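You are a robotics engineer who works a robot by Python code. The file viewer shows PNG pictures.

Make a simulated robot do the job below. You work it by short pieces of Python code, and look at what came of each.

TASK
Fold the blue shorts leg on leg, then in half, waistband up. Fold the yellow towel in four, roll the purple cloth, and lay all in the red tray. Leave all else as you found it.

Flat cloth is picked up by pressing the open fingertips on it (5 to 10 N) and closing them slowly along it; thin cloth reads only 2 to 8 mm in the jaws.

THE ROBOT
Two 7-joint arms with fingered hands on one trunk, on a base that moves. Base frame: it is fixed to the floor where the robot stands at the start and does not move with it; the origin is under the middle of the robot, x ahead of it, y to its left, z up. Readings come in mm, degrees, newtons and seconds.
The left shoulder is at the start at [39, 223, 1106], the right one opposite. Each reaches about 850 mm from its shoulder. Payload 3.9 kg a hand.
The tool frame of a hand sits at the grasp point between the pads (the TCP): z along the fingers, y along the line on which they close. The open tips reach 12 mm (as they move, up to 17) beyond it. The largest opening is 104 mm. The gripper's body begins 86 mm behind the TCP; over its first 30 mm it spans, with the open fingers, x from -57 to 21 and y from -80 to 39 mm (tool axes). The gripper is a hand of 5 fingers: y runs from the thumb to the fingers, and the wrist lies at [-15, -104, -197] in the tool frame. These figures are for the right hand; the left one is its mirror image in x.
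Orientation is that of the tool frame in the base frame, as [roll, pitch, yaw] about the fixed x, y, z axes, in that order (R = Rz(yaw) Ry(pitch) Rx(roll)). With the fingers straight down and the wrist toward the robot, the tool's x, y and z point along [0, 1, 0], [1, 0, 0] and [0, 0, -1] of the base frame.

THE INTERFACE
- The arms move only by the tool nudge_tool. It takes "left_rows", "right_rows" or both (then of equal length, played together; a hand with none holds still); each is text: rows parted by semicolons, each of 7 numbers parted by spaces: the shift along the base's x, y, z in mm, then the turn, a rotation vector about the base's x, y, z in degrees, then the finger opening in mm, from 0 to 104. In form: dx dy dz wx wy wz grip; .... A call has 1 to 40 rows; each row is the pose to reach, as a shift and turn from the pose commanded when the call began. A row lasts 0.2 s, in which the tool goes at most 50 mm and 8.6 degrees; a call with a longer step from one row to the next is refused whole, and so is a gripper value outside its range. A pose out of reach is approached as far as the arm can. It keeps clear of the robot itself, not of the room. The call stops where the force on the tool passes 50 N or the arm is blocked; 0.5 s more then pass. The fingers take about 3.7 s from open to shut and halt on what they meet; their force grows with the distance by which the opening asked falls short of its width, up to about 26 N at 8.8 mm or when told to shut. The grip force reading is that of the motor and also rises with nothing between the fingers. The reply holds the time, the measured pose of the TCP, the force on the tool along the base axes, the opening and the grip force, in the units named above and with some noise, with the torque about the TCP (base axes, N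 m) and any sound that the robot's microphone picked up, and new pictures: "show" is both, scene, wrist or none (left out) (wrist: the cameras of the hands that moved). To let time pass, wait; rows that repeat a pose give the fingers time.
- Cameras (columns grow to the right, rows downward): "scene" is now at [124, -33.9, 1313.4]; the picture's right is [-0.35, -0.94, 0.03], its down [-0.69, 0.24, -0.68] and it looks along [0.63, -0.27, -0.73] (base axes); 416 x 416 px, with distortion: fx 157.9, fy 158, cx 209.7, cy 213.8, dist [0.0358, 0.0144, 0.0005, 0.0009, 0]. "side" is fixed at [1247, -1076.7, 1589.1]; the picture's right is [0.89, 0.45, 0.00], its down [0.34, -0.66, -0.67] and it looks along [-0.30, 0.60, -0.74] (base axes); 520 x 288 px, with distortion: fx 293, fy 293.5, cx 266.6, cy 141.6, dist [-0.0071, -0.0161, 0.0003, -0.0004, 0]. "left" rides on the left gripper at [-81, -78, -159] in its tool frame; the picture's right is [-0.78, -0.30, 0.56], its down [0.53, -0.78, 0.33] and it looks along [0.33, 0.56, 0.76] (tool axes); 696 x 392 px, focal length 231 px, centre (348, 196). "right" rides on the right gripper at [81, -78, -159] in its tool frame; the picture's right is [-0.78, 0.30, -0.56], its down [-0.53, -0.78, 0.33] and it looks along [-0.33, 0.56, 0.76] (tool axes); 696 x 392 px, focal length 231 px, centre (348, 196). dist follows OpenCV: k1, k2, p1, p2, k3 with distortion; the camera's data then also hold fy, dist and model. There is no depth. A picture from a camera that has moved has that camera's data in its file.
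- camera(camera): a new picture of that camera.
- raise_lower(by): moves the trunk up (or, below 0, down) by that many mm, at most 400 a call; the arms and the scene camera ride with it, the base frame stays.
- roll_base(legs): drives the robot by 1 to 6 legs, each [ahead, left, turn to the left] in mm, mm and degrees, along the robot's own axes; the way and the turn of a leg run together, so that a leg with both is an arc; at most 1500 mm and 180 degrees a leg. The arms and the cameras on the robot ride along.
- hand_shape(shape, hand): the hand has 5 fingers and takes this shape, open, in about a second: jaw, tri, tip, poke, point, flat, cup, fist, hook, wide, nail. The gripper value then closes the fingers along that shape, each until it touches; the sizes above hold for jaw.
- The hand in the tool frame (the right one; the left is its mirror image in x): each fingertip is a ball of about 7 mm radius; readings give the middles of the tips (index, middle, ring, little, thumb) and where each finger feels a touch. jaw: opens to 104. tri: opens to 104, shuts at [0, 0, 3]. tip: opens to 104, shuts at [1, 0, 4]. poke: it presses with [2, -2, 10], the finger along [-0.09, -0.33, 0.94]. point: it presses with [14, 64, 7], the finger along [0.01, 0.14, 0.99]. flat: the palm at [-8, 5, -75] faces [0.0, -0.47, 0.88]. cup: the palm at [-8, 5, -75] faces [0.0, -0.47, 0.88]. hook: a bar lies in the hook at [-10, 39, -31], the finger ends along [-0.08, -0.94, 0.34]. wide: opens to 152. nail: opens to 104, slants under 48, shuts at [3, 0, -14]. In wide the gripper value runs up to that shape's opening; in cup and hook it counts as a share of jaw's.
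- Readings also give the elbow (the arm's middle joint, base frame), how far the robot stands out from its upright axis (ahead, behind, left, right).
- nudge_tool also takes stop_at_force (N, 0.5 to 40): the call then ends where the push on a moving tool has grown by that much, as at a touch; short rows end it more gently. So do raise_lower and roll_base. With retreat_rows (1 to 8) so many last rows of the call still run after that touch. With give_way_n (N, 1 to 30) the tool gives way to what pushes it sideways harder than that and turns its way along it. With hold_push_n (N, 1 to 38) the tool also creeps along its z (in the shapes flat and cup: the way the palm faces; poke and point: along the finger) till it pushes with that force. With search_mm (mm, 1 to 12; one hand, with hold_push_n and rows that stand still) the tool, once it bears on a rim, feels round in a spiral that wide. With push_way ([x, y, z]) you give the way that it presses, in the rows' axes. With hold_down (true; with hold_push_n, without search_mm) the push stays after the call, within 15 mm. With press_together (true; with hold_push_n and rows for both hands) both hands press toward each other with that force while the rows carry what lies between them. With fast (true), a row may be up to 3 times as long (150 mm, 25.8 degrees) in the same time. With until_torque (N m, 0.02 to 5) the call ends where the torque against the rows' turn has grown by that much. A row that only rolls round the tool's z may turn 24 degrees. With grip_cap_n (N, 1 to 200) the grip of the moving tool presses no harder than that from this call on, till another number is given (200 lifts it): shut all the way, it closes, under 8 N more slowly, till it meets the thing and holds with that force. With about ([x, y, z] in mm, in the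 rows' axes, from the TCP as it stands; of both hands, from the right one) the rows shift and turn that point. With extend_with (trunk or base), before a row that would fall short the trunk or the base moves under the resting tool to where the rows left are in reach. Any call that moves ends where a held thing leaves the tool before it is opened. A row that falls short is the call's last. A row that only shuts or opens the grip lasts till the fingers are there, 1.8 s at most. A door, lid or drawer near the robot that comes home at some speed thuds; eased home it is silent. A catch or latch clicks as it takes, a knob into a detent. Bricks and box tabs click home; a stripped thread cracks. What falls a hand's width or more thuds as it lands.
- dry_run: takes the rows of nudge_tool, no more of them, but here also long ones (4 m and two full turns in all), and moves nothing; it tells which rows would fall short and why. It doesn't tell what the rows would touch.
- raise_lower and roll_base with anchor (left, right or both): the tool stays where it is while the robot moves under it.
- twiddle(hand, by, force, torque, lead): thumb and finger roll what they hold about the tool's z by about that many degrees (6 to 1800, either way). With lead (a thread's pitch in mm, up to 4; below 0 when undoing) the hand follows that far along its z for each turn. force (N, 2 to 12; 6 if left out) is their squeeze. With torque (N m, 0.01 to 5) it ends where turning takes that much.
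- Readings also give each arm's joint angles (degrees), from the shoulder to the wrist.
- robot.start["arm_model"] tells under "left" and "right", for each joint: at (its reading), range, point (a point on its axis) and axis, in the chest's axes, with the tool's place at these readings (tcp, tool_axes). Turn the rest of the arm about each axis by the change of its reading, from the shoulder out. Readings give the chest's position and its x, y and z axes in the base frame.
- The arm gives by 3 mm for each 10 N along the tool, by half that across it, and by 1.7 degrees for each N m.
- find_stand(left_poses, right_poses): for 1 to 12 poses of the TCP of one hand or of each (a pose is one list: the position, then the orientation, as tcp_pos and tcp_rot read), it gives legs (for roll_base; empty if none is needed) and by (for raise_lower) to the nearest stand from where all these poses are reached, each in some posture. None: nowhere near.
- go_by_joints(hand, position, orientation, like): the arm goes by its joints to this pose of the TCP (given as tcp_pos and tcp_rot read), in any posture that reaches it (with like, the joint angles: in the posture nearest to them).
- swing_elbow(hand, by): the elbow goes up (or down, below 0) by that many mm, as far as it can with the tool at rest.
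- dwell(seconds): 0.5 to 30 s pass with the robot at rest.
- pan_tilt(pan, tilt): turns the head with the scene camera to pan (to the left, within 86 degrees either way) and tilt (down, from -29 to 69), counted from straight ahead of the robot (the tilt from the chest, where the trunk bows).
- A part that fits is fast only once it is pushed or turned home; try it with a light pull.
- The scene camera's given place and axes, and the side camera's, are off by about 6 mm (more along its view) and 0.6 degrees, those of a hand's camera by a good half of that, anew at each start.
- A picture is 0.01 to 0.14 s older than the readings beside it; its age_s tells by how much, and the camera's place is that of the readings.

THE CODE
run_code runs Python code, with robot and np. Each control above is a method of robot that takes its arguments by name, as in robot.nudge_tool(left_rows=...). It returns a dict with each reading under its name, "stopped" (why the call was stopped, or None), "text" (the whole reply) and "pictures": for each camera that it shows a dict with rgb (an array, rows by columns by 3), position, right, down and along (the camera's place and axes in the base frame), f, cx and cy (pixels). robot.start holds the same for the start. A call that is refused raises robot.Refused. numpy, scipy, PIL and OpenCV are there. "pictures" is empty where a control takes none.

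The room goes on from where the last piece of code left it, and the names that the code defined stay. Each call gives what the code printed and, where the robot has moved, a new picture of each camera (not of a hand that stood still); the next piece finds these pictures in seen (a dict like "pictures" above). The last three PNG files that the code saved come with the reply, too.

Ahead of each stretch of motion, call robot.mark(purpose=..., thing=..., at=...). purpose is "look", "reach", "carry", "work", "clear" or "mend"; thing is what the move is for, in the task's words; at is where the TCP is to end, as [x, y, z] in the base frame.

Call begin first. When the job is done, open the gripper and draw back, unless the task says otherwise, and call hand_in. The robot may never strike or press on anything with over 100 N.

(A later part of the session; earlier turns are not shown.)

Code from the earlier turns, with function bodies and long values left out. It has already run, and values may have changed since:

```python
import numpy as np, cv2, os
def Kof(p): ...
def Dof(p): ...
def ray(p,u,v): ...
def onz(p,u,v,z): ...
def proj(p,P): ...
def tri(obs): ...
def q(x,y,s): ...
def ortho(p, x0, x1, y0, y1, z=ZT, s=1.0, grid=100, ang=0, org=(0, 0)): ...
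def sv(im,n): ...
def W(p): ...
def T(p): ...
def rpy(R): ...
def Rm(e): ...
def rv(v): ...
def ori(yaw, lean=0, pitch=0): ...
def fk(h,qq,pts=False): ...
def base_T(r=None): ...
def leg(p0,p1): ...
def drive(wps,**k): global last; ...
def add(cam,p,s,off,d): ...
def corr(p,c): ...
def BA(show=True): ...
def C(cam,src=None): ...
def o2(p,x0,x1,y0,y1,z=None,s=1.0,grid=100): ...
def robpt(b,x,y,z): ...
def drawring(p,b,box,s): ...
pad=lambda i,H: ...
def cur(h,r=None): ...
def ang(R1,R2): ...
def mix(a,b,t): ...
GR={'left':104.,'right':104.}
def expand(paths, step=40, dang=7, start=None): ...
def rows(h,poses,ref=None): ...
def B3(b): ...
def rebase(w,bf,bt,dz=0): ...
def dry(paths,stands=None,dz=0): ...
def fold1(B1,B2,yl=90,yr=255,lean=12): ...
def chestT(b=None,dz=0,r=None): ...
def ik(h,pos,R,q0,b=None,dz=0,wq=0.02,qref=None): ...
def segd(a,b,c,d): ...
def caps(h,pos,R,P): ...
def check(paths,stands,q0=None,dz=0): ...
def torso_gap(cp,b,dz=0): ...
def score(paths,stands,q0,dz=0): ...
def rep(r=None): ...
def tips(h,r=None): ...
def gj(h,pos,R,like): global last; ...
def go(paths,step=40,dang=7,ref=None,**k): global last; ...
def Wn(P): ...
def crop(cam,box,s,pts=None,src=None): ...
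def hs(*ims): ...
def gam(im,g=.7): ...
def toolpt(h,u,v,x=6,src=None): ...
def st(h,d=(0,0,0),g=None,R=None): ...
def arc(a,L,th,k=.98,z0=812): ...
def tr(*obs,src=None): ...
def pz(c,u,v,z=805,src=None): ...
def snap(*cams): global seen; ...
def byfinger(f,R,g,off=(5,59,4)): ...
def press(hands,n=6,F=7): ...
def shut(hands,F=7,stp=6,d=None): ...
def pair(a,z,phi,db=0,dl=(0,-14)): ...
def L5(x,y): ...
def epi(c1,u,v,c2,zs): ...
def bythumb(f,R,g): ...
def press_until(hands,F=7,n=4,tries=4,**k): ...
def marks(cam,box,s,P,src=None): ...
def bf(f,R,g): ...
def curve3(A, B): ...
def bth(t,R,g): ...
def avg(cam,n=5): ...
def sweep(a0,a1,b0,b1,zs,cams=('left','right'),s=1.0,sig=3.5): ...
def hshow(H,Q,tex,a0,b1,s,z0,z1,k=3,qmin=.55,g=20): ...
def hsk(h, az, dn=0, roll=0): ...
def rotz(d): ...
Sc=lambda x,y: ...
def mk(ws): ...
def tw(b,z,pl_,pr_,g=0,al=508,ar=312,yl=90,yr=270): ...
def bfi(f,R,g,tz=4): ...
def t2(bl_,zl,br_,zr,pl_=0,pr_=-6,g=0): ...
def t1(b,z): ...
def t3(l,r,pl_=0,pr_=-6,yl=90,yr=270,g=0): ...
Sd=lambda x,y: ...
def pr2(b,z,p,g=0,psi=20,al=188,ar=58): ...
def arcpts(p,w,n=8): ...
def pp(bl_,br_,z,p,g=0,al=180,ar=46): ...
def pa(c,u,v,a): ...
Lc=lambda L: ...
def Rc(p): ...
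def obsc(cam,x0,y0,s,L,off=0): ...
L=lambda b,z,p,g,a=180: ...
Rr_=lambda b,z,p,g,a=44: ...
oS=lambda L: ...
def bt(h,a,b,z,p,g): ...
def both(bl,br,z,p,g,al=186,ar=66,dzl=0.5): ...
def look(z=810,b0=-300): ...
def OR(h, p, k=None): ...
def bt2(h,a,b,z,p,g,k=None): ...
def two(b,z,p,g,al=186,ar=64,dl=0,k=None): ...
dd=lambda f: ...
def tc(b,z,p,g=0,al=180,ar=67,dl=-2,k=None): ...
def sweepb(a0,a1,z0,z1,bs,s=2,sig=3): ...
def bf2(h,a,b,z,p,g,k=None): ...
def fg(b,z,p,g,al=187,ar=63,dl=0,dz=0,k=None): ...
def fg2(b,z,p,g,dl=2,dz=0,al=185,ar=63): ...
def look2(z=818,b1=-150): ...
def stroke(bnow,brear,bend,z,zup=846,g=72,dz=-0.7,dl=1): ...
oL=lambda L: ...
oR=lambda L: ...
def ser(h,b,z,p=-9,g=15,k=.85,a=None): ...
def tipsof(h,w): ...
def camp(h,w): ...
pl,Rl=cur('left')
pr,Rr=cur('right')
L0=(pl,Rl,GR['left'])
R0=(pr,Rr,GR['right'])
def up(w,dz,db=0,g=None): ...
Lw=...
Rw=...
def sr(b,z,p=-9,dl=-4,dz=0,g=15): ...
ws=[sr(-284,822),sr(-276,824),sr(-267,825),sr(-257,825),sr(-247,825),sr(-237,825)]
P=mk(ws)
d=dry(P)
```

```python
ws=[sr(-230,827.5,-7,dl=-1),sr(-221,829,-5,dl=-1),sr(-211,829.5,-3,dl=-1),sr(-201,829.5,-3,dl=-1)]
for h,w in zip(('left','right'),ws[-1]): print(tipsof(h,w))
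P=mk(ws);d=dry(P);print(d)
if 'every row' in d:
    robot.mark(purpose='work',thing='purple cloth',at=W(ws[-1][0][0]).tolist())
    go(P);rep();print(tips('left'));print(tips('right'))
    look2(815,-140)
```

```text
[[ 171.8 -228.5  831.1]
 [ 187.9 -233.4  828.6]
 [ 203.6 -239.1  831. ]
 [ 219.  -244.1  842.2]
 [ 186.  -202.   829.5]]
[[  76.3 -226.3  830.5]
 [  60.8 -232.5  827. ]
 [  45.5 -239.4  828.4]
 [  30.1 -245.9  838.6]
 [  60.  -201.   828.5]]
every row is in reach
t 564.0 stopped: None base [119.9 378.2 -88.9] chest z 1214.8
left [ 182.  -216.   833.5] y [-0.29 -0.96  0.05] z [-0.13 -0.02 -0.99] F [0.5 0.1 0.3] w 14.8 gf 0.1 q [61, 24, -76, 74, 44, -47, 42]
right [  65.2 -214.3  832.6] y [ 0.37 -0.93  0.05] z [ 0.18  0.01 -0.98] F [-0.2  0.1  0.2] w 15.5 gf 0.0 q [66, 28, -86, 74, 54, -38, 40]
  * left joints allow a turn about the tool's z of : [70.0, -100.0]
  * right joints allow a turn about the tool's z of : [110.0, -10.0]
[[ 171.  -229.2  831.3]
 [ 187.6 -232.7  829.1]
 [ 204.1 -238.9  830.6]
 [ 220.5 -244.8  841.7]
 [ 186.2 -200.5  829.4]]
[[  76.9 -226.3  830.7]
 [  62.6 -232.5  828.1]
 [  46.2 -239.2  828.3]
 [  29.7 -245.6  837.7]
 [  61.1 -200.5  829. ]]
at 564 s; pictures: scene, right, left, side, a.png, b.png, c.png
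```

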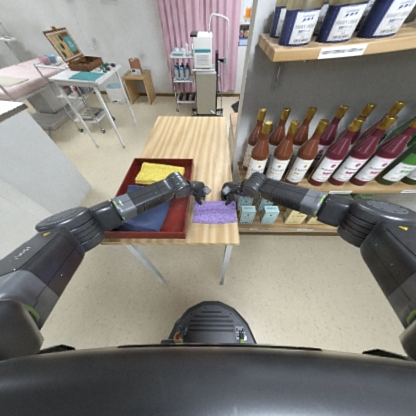

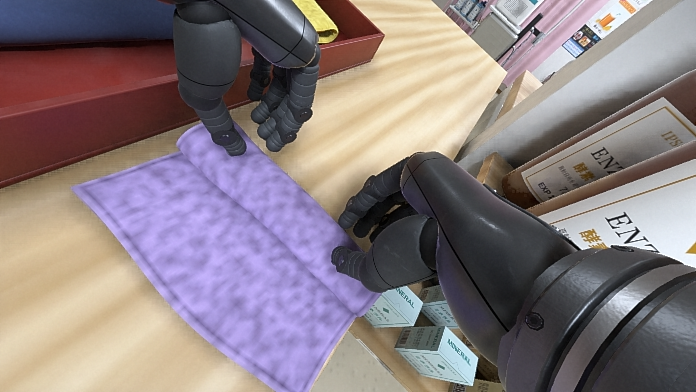

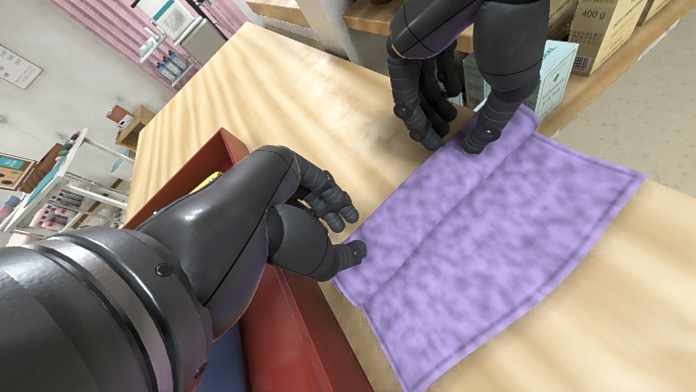

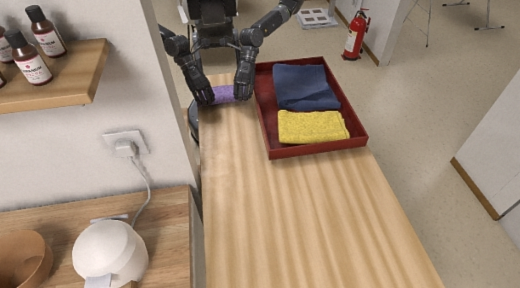

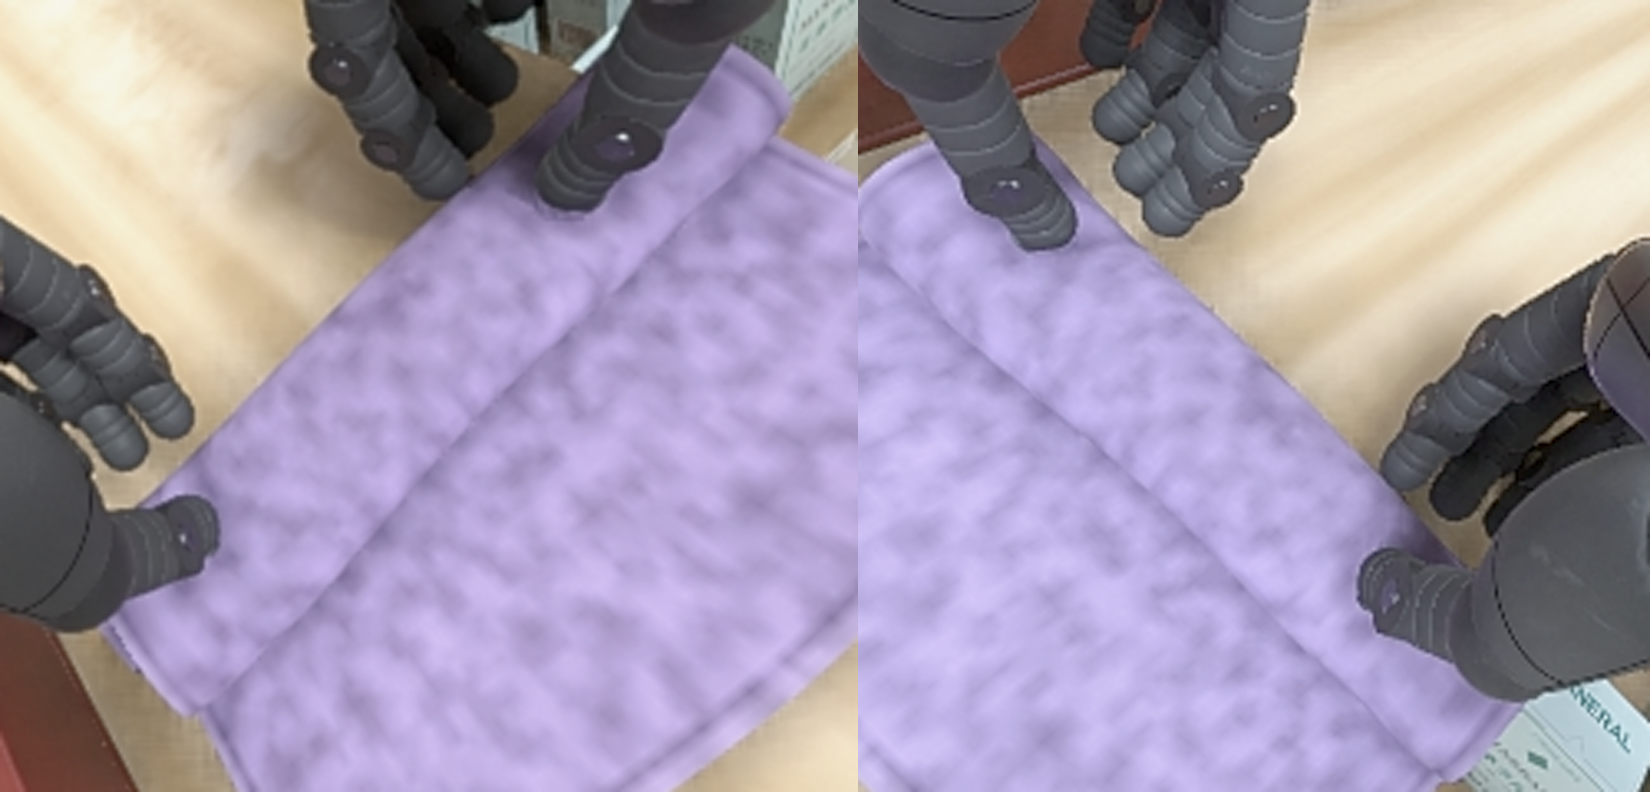

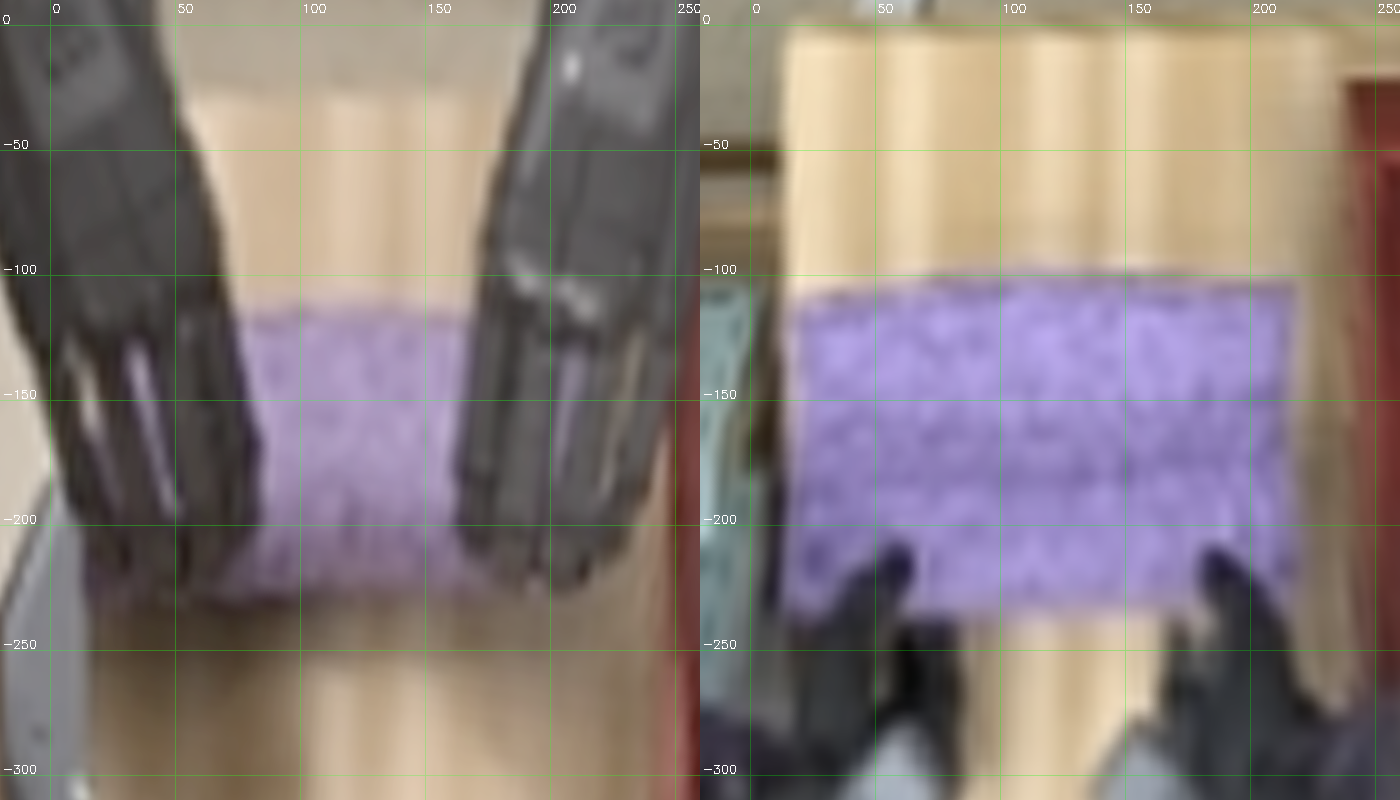

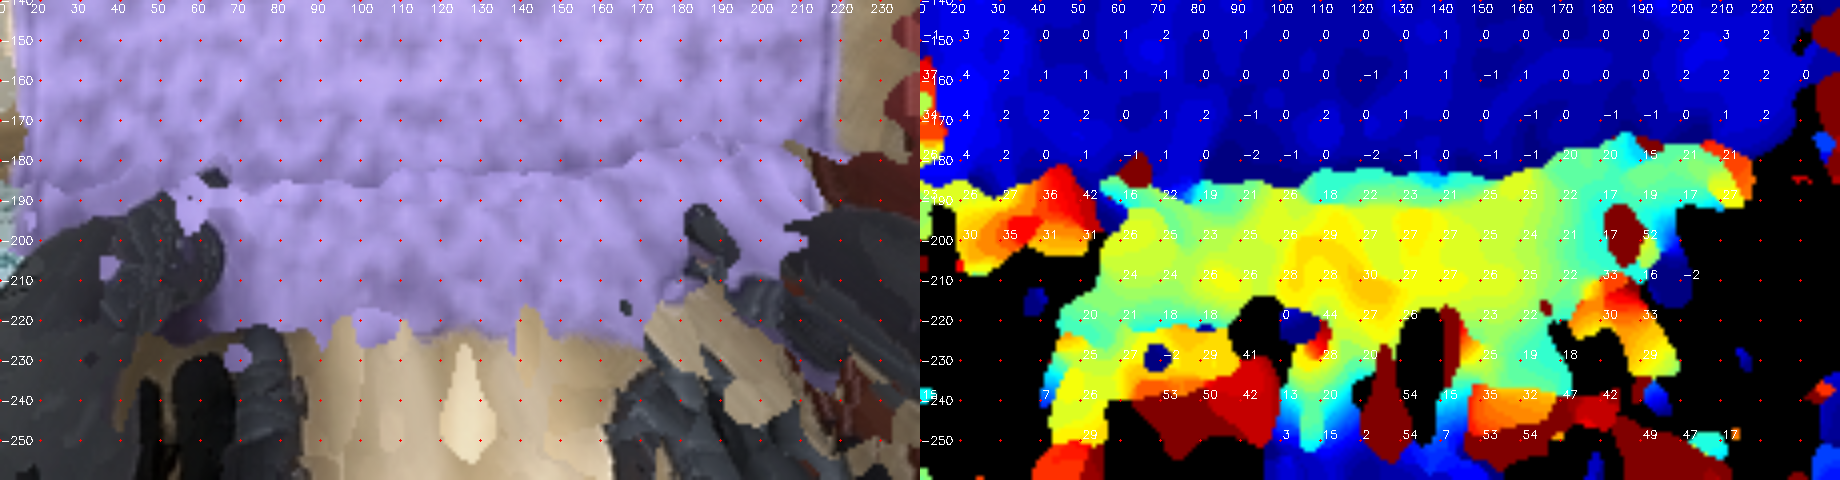

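```python
ws=[sr(-191,829.7,-3,dl=-2),sr(-181,829.8,-3,dl=-2),sr(-171,830,-3,dl=-3),sr(-161,830,-3,dl=-3),sr(-153,830,-3,dl=-3)]
P=mk(ws);d=dry(P);print(d)
if 'every row' in d:
    robot.mark(purpose='work',thing='purple cloth',at=W(ws[-1][0][0]).tolist())
    go(P);rep();print(tips('left'));print(tips('right'))
    look2(815,-100)
```

```text
every row is in reach
t 565.6 stopped: None base [119.9 378.2 -88.9] chest z 1215.3
left [ 182.4 -170.7  834.2] y [-0.28 -0.96  0.05] z [-0.12 -0.02 -0.99] F [ 0.1 -0.1  0.4] w 15.2 gf 0.0 q [59, 28, -77, 86, 37, -51, 51]
right [  64.5 -167.4  832.8] y [ 0.36 -0.93  0.05] z [ 0.18  0.02 -0.98] F [-0.1  0.1  0.1] w 15.5 gf 0.2 q [64, 33, -86, 87, 46, -42, 50]
  * left joints allow a turn about the tool's z of : [100.0, -120.0]
  * right joints allow a turn about the tool's z of : [130.0, -20.0]
[[ 171.6 -183.9  831.8]
 [ 188.3 -187.4  829.8]
 [ 204.8 -193.3  831.5]
 [ 221.1 -199.1  842.7]
 [ 186.5 -155.1  830.1]]
[[  76.1 -179.4  830.8]
 [  61.8 -185.5  828.1]
 [  45.4 -192.2  828.3]
 [  28.9 -198.7  837.6]
 [  60.4 -153.6  829.3]]
at 566 s; pictures: scene, right, left, side, a.png, b.png, c.png
```

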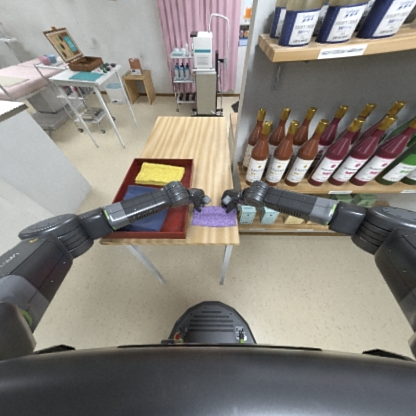

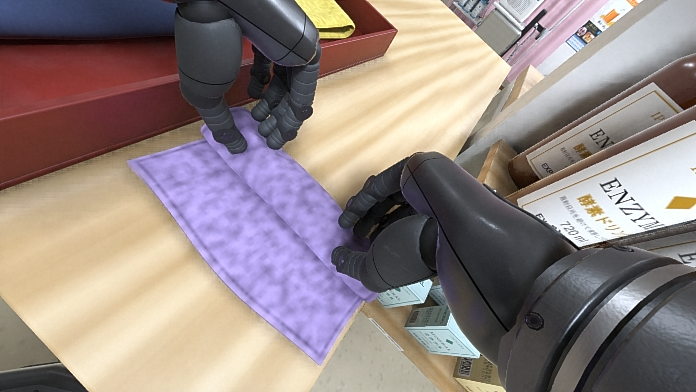

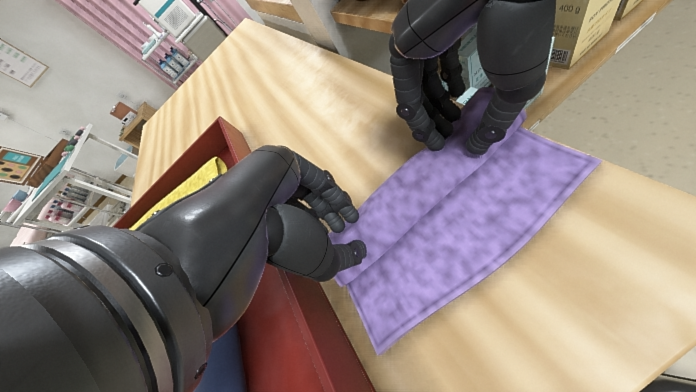

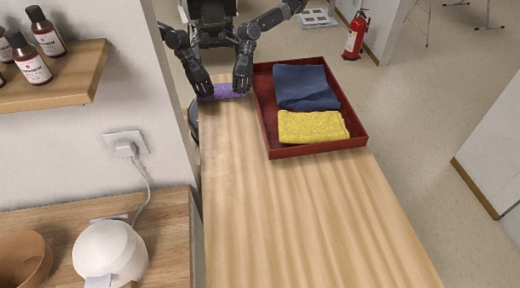

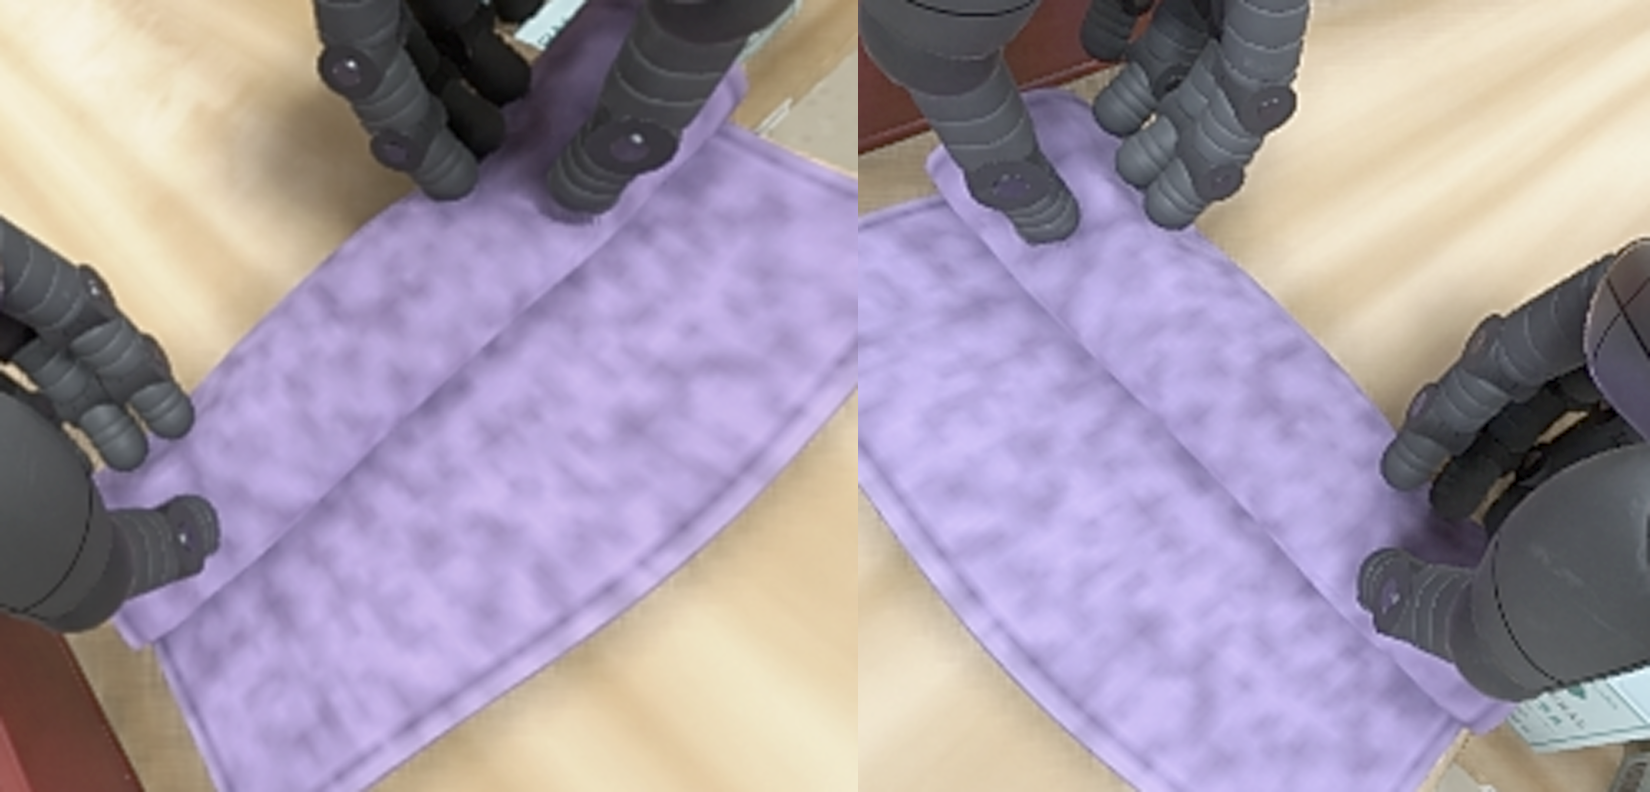

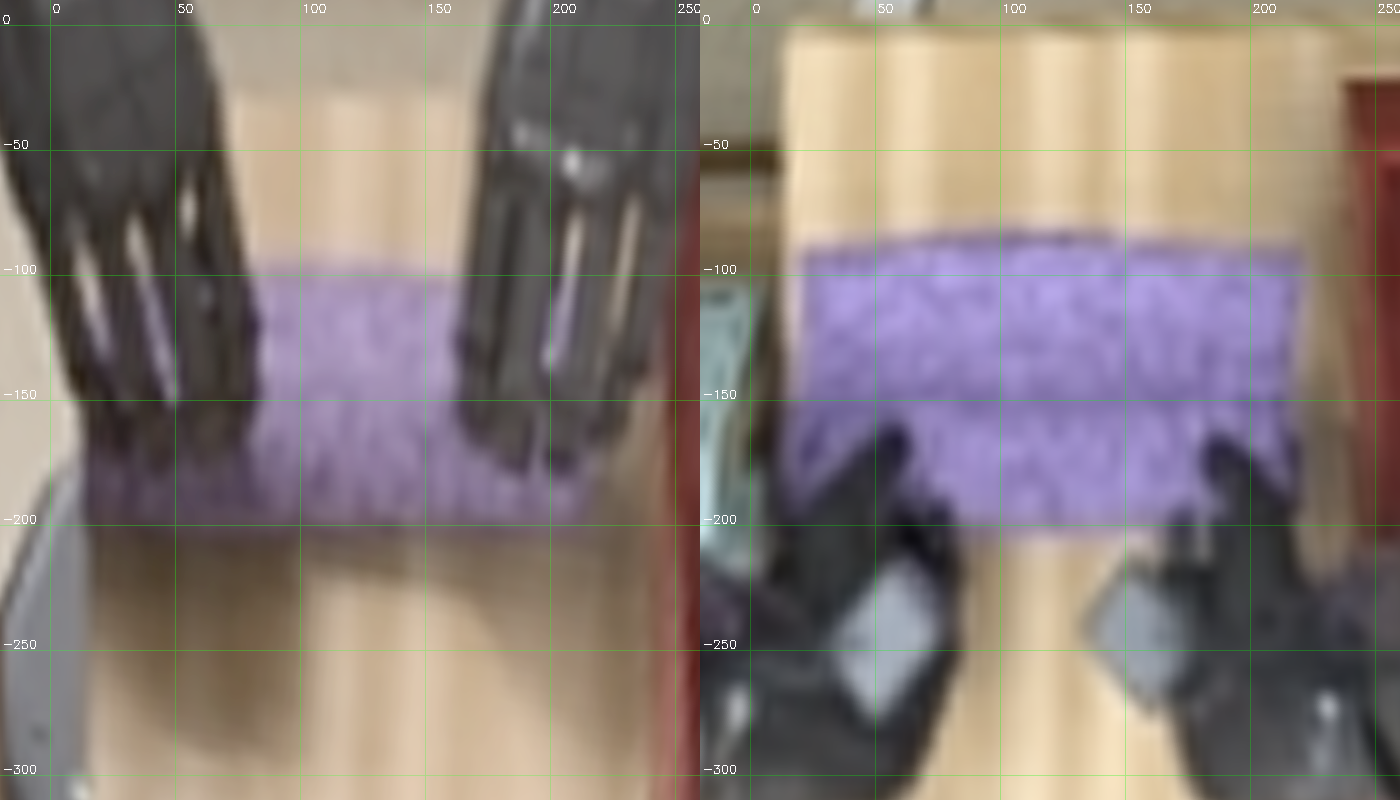

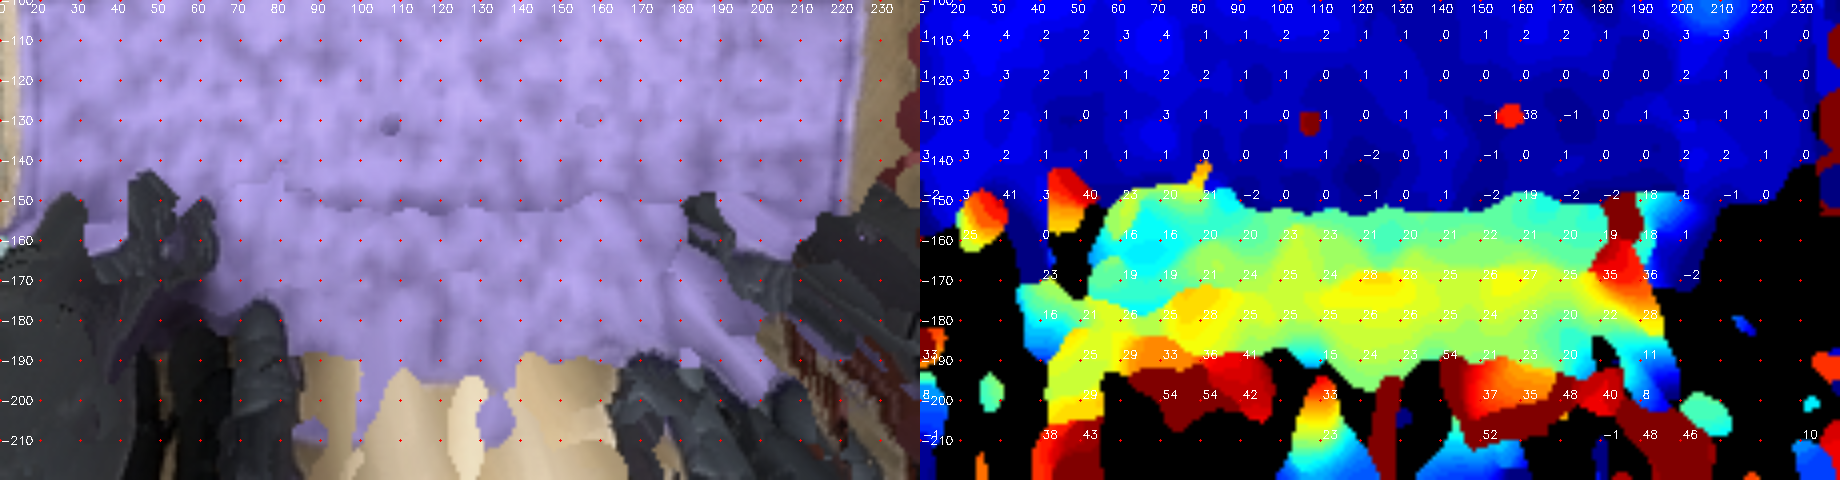

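```python
ws=[sr(-144,832,-3,dl=-3,dz=-.7),sr(-134,832.5,-3,dl=-3,dz=-.9),sr(-124,832.5,-3,dl=-3,dz=-.9),sr(-114,832.5,-3,dl=-3,dz=-.9)]
for h,w in zip(('left','right'),ws[-1]): print(tipsof(h,w))
P=mk(ws);d=dry(P);print(d)
if 'every row' in d:
    robot.mark(purpose='work',thing='purple cloth',at=W(ws[-1][0][0]).tolist())
    go(P);rep();print(tips('left'));print(tips('right'))
    look2(815,-70)
```

```text
[[ 171.8 -143.5  833.2]
 [ 187.9 -148.4  830.7]
 [ 203.6 -154.1  833.1]
 [ 219.  -159.1  844.3]
 [ 186.  -117.   831.6]]
[[  76.3 -139.3  833.5]
 [  60.8 -145.5  830. ]
 [  45.5 -152.4  831.4]
 [  30.1 -158.9  841.6]
 [  60.  -114.   831.5]]
every row is in reach
t 567.0 stopped: None base [119.9 378.2 -88.9] chest z 1215.3
left [ 182.  -131.6  835.4] y [-0.29 -0.96  0.05] z [-0.12 -0.01 -0.99] F [ 0.2 -0.1  0.3] w 15.2 gf 0.0 q [56, 32, -77, 96, 33, -55, 55]
right [  65.5 -127.6  835.2] y [ 0.36 -0.93  0.06] z [ 0.19  0.01 -0.98] F [-0.1 -0.   0.2] w 15.5 gf 0.1 q [61, 37, -85, 97, 38, -46, 57]
  * left joints allow a turn about the tool's z of : [130.0, -160.0]
  * right joints allow a turn about the tool's z of : [170.0, -20.0]
[[ 171.1 -144.7  833. ]
 [ 187.7 -148.3  831. ]
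 [ 204.2 -154.4  832.6]
 [ 220.5 -160.3  843.9]
 [ 186.2 -116.   831.3]]
[[  77.2 -139.6  833.4]
 [  62.9 -145.8  830.7]
 [  46.5 -152.4  830.8]
 [  29.9 -158.8  840. ]
 [  61.5 -113.8  831.5]]
at 567 s; pictures: scene, right, left, side, a.png, b.png, c.png
```

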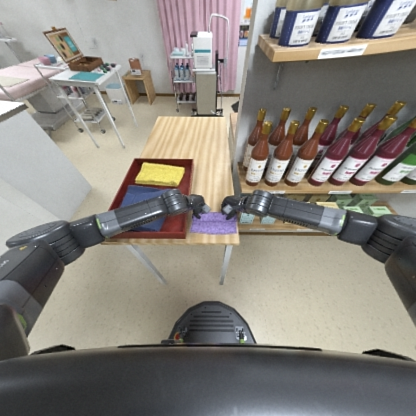

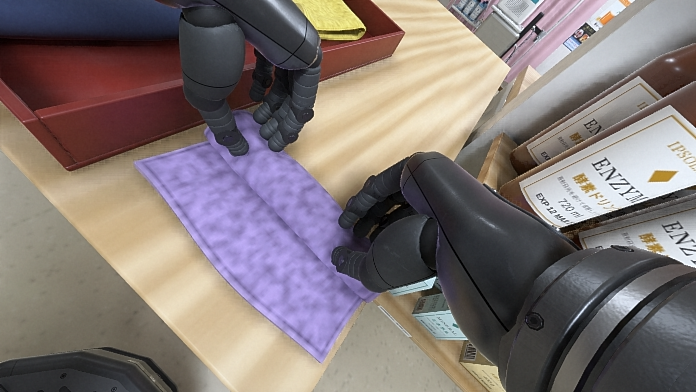

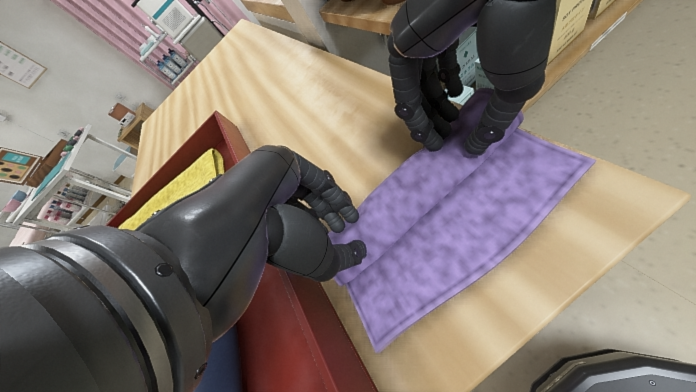

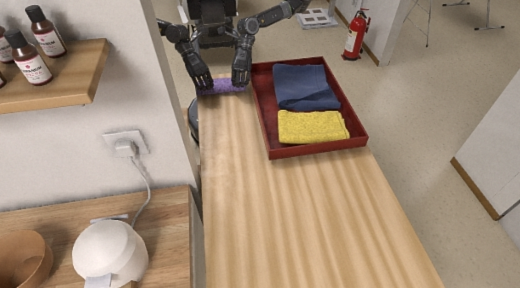

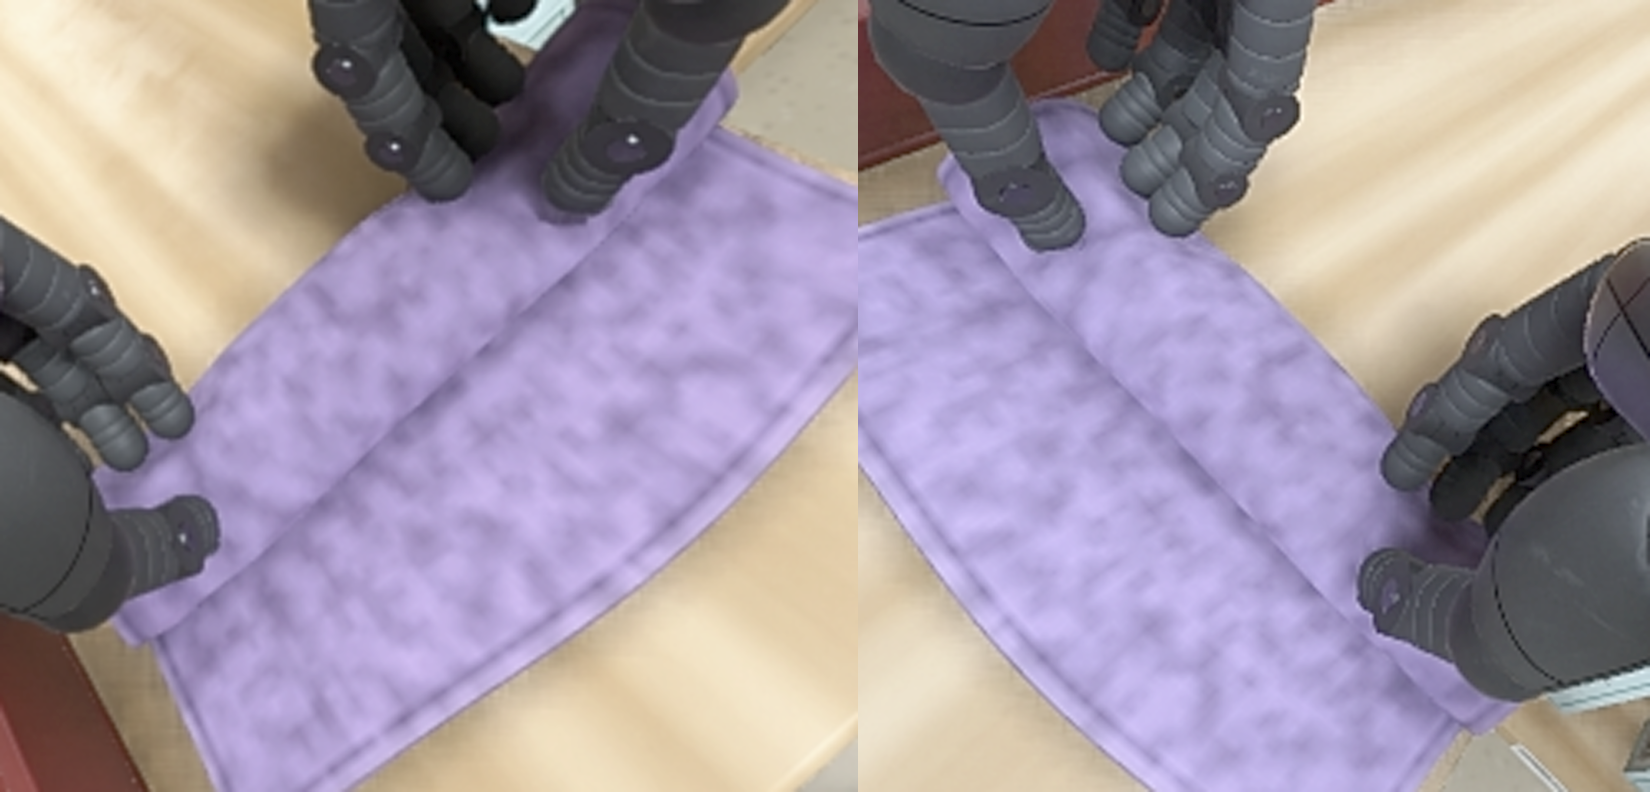

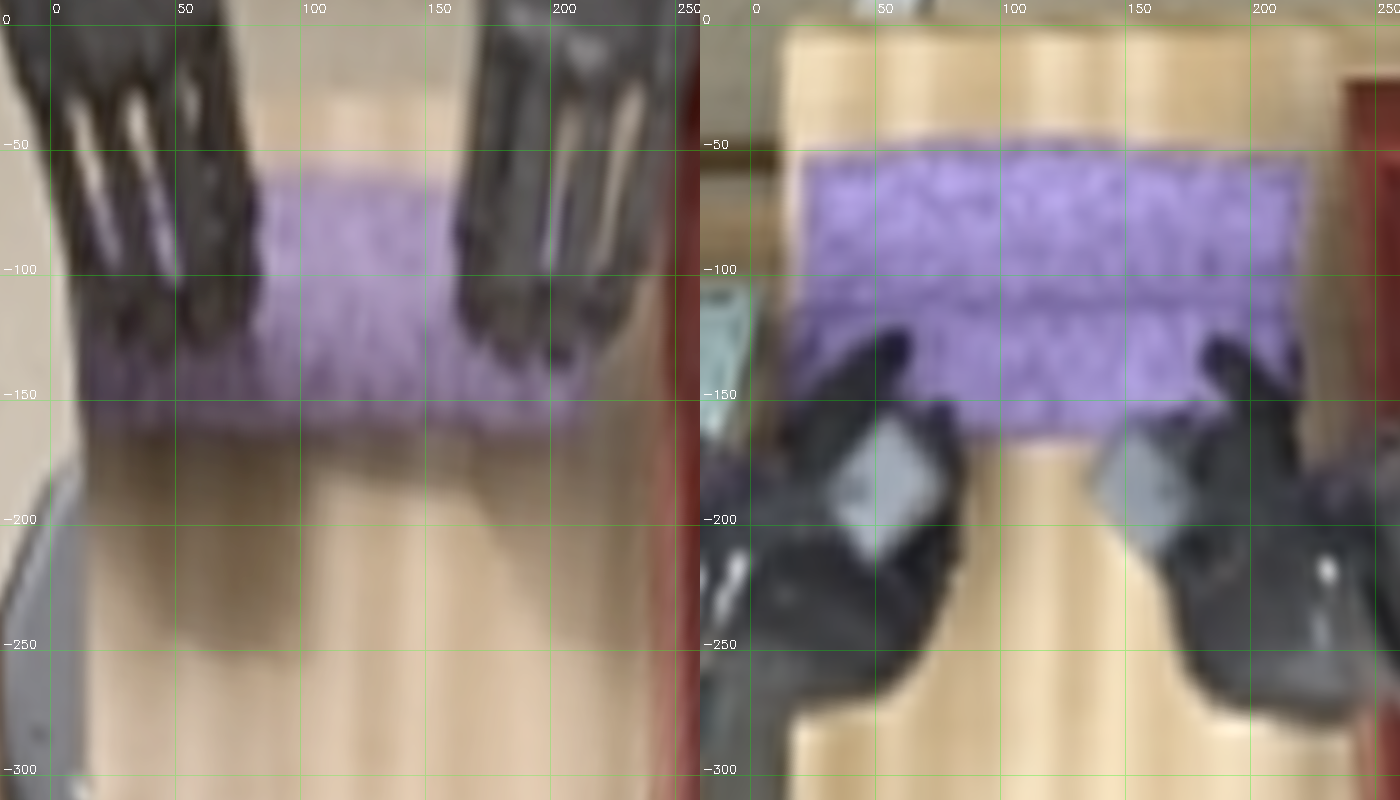

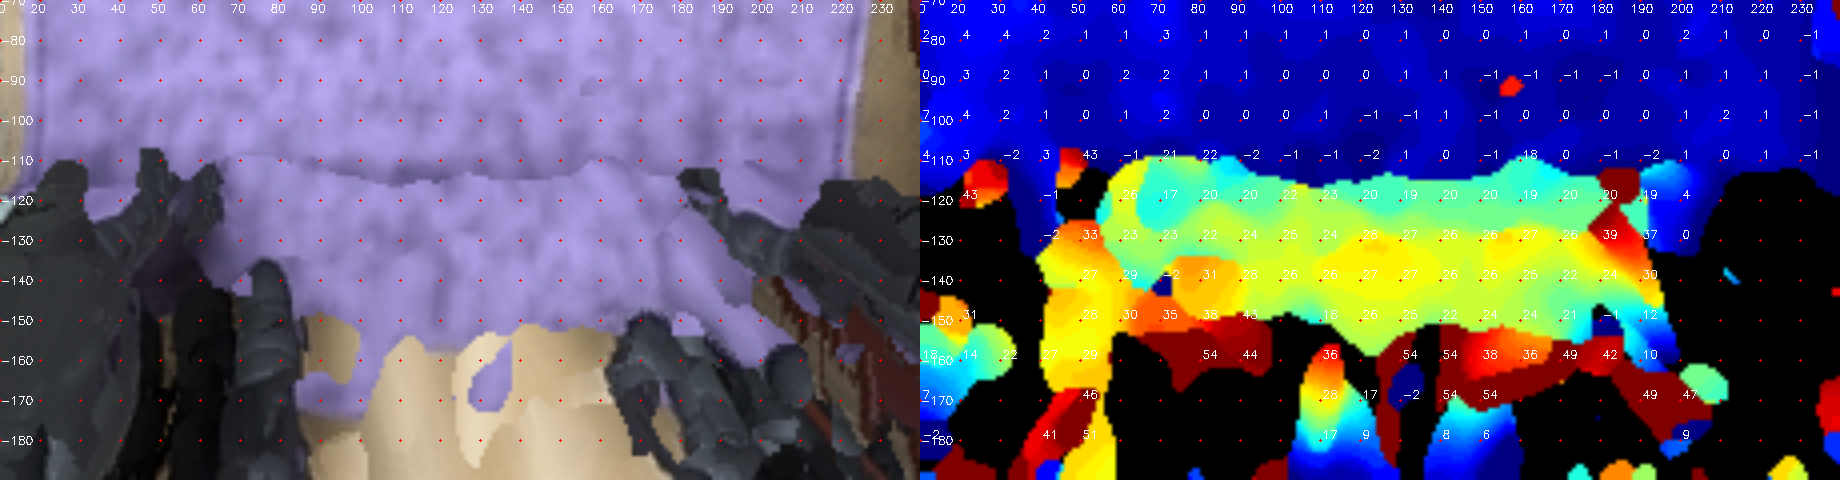

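```python
def fs(b,z,p,dl=-2.5,dz=0.6,g=15,k=.85,al=187.8,ar=61.5): return (bf2('left',al,b+dl,z+dz,p,g,k),bf2('right',ar,b,z,p,g,k))
ws=[fs(-143,831.5,3),fs(-137,832.7,8),fs(-128,833.2,10)]
for h,w in zip(('left','right'),ws[-1]): print(tipsof(h,w),camp(h,w).round())
P=mk(ws);d=dry(P);print(d)
if 'every row' in d:
    robot.mark(purpose='work',thing='purple cloth',at=W(ws[-1][0][0]).tolist())
    go(P);rep();print(tips('left'));print(tips('right'))
    look2(815,-60)
```

```text
[[ 171.7 -125.7  836.3]
 [ 187.8 -130.5  833.8]
 [ 203.2 -137.   835.9]
 [ 217.7 -144.8  846.7]
 [ 186.5  -99.9  841.3]] [ 139.  -50. 1020.]
[[  77.  -121.9  836.7]
 [  61.5 -128.   833.2]
 [  46.6 -135.8  834.3]
 [  32.3 -145.   844.1]
 [  59.8  -97.6  841.3]] [  93.  -48. 1024.]
every row is in reach
t 568.1 stopped: None base [119.9 378.2 -88.9] chest z 1215.2
left [ 182.2 -113.9  842.1] y [-0.31 -0.94 -0.17] z [-0.06  0.2  -0.98] F [ 0.4 -0.1 -0.1] w 15.2 gf 0.1 q [62, 30, -79, 92, 50, -63, 48]
right [  65.1 -111.6  842.3] y [ 0.39 -0.9  -0.17] z [ 0.1   0.23 -0.97] F [ 0.2 -0.2  0.5] w 15.5 gf 0.1 q [68, 33, -88, 92, 58, -54, 47]
  * left joints allow a turn about the tool's z of : [110.0, -130.0]
  * right joints allow a turn about the tool's z of : [140.0, -100.0]
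[[ 171.1 -125.9  836.4]
 [ 187.8 -129.5  834.6]
 [ 204.  -136.3  835.9]
 [ 219.5 -145.   846.5]
 [ 186.9  -98.   841.6]]
[[  76.8 -122.4  837. ]
 [  62.5 -128.5  834.2]
 [  46.3 -135.7  834.4]
 [  30.9 -144.7  843.4]
 [  60.4  -97.6  842. ]]
at 568 s; pictures: scene, right, left, side, a.png, b.png, c.png
```

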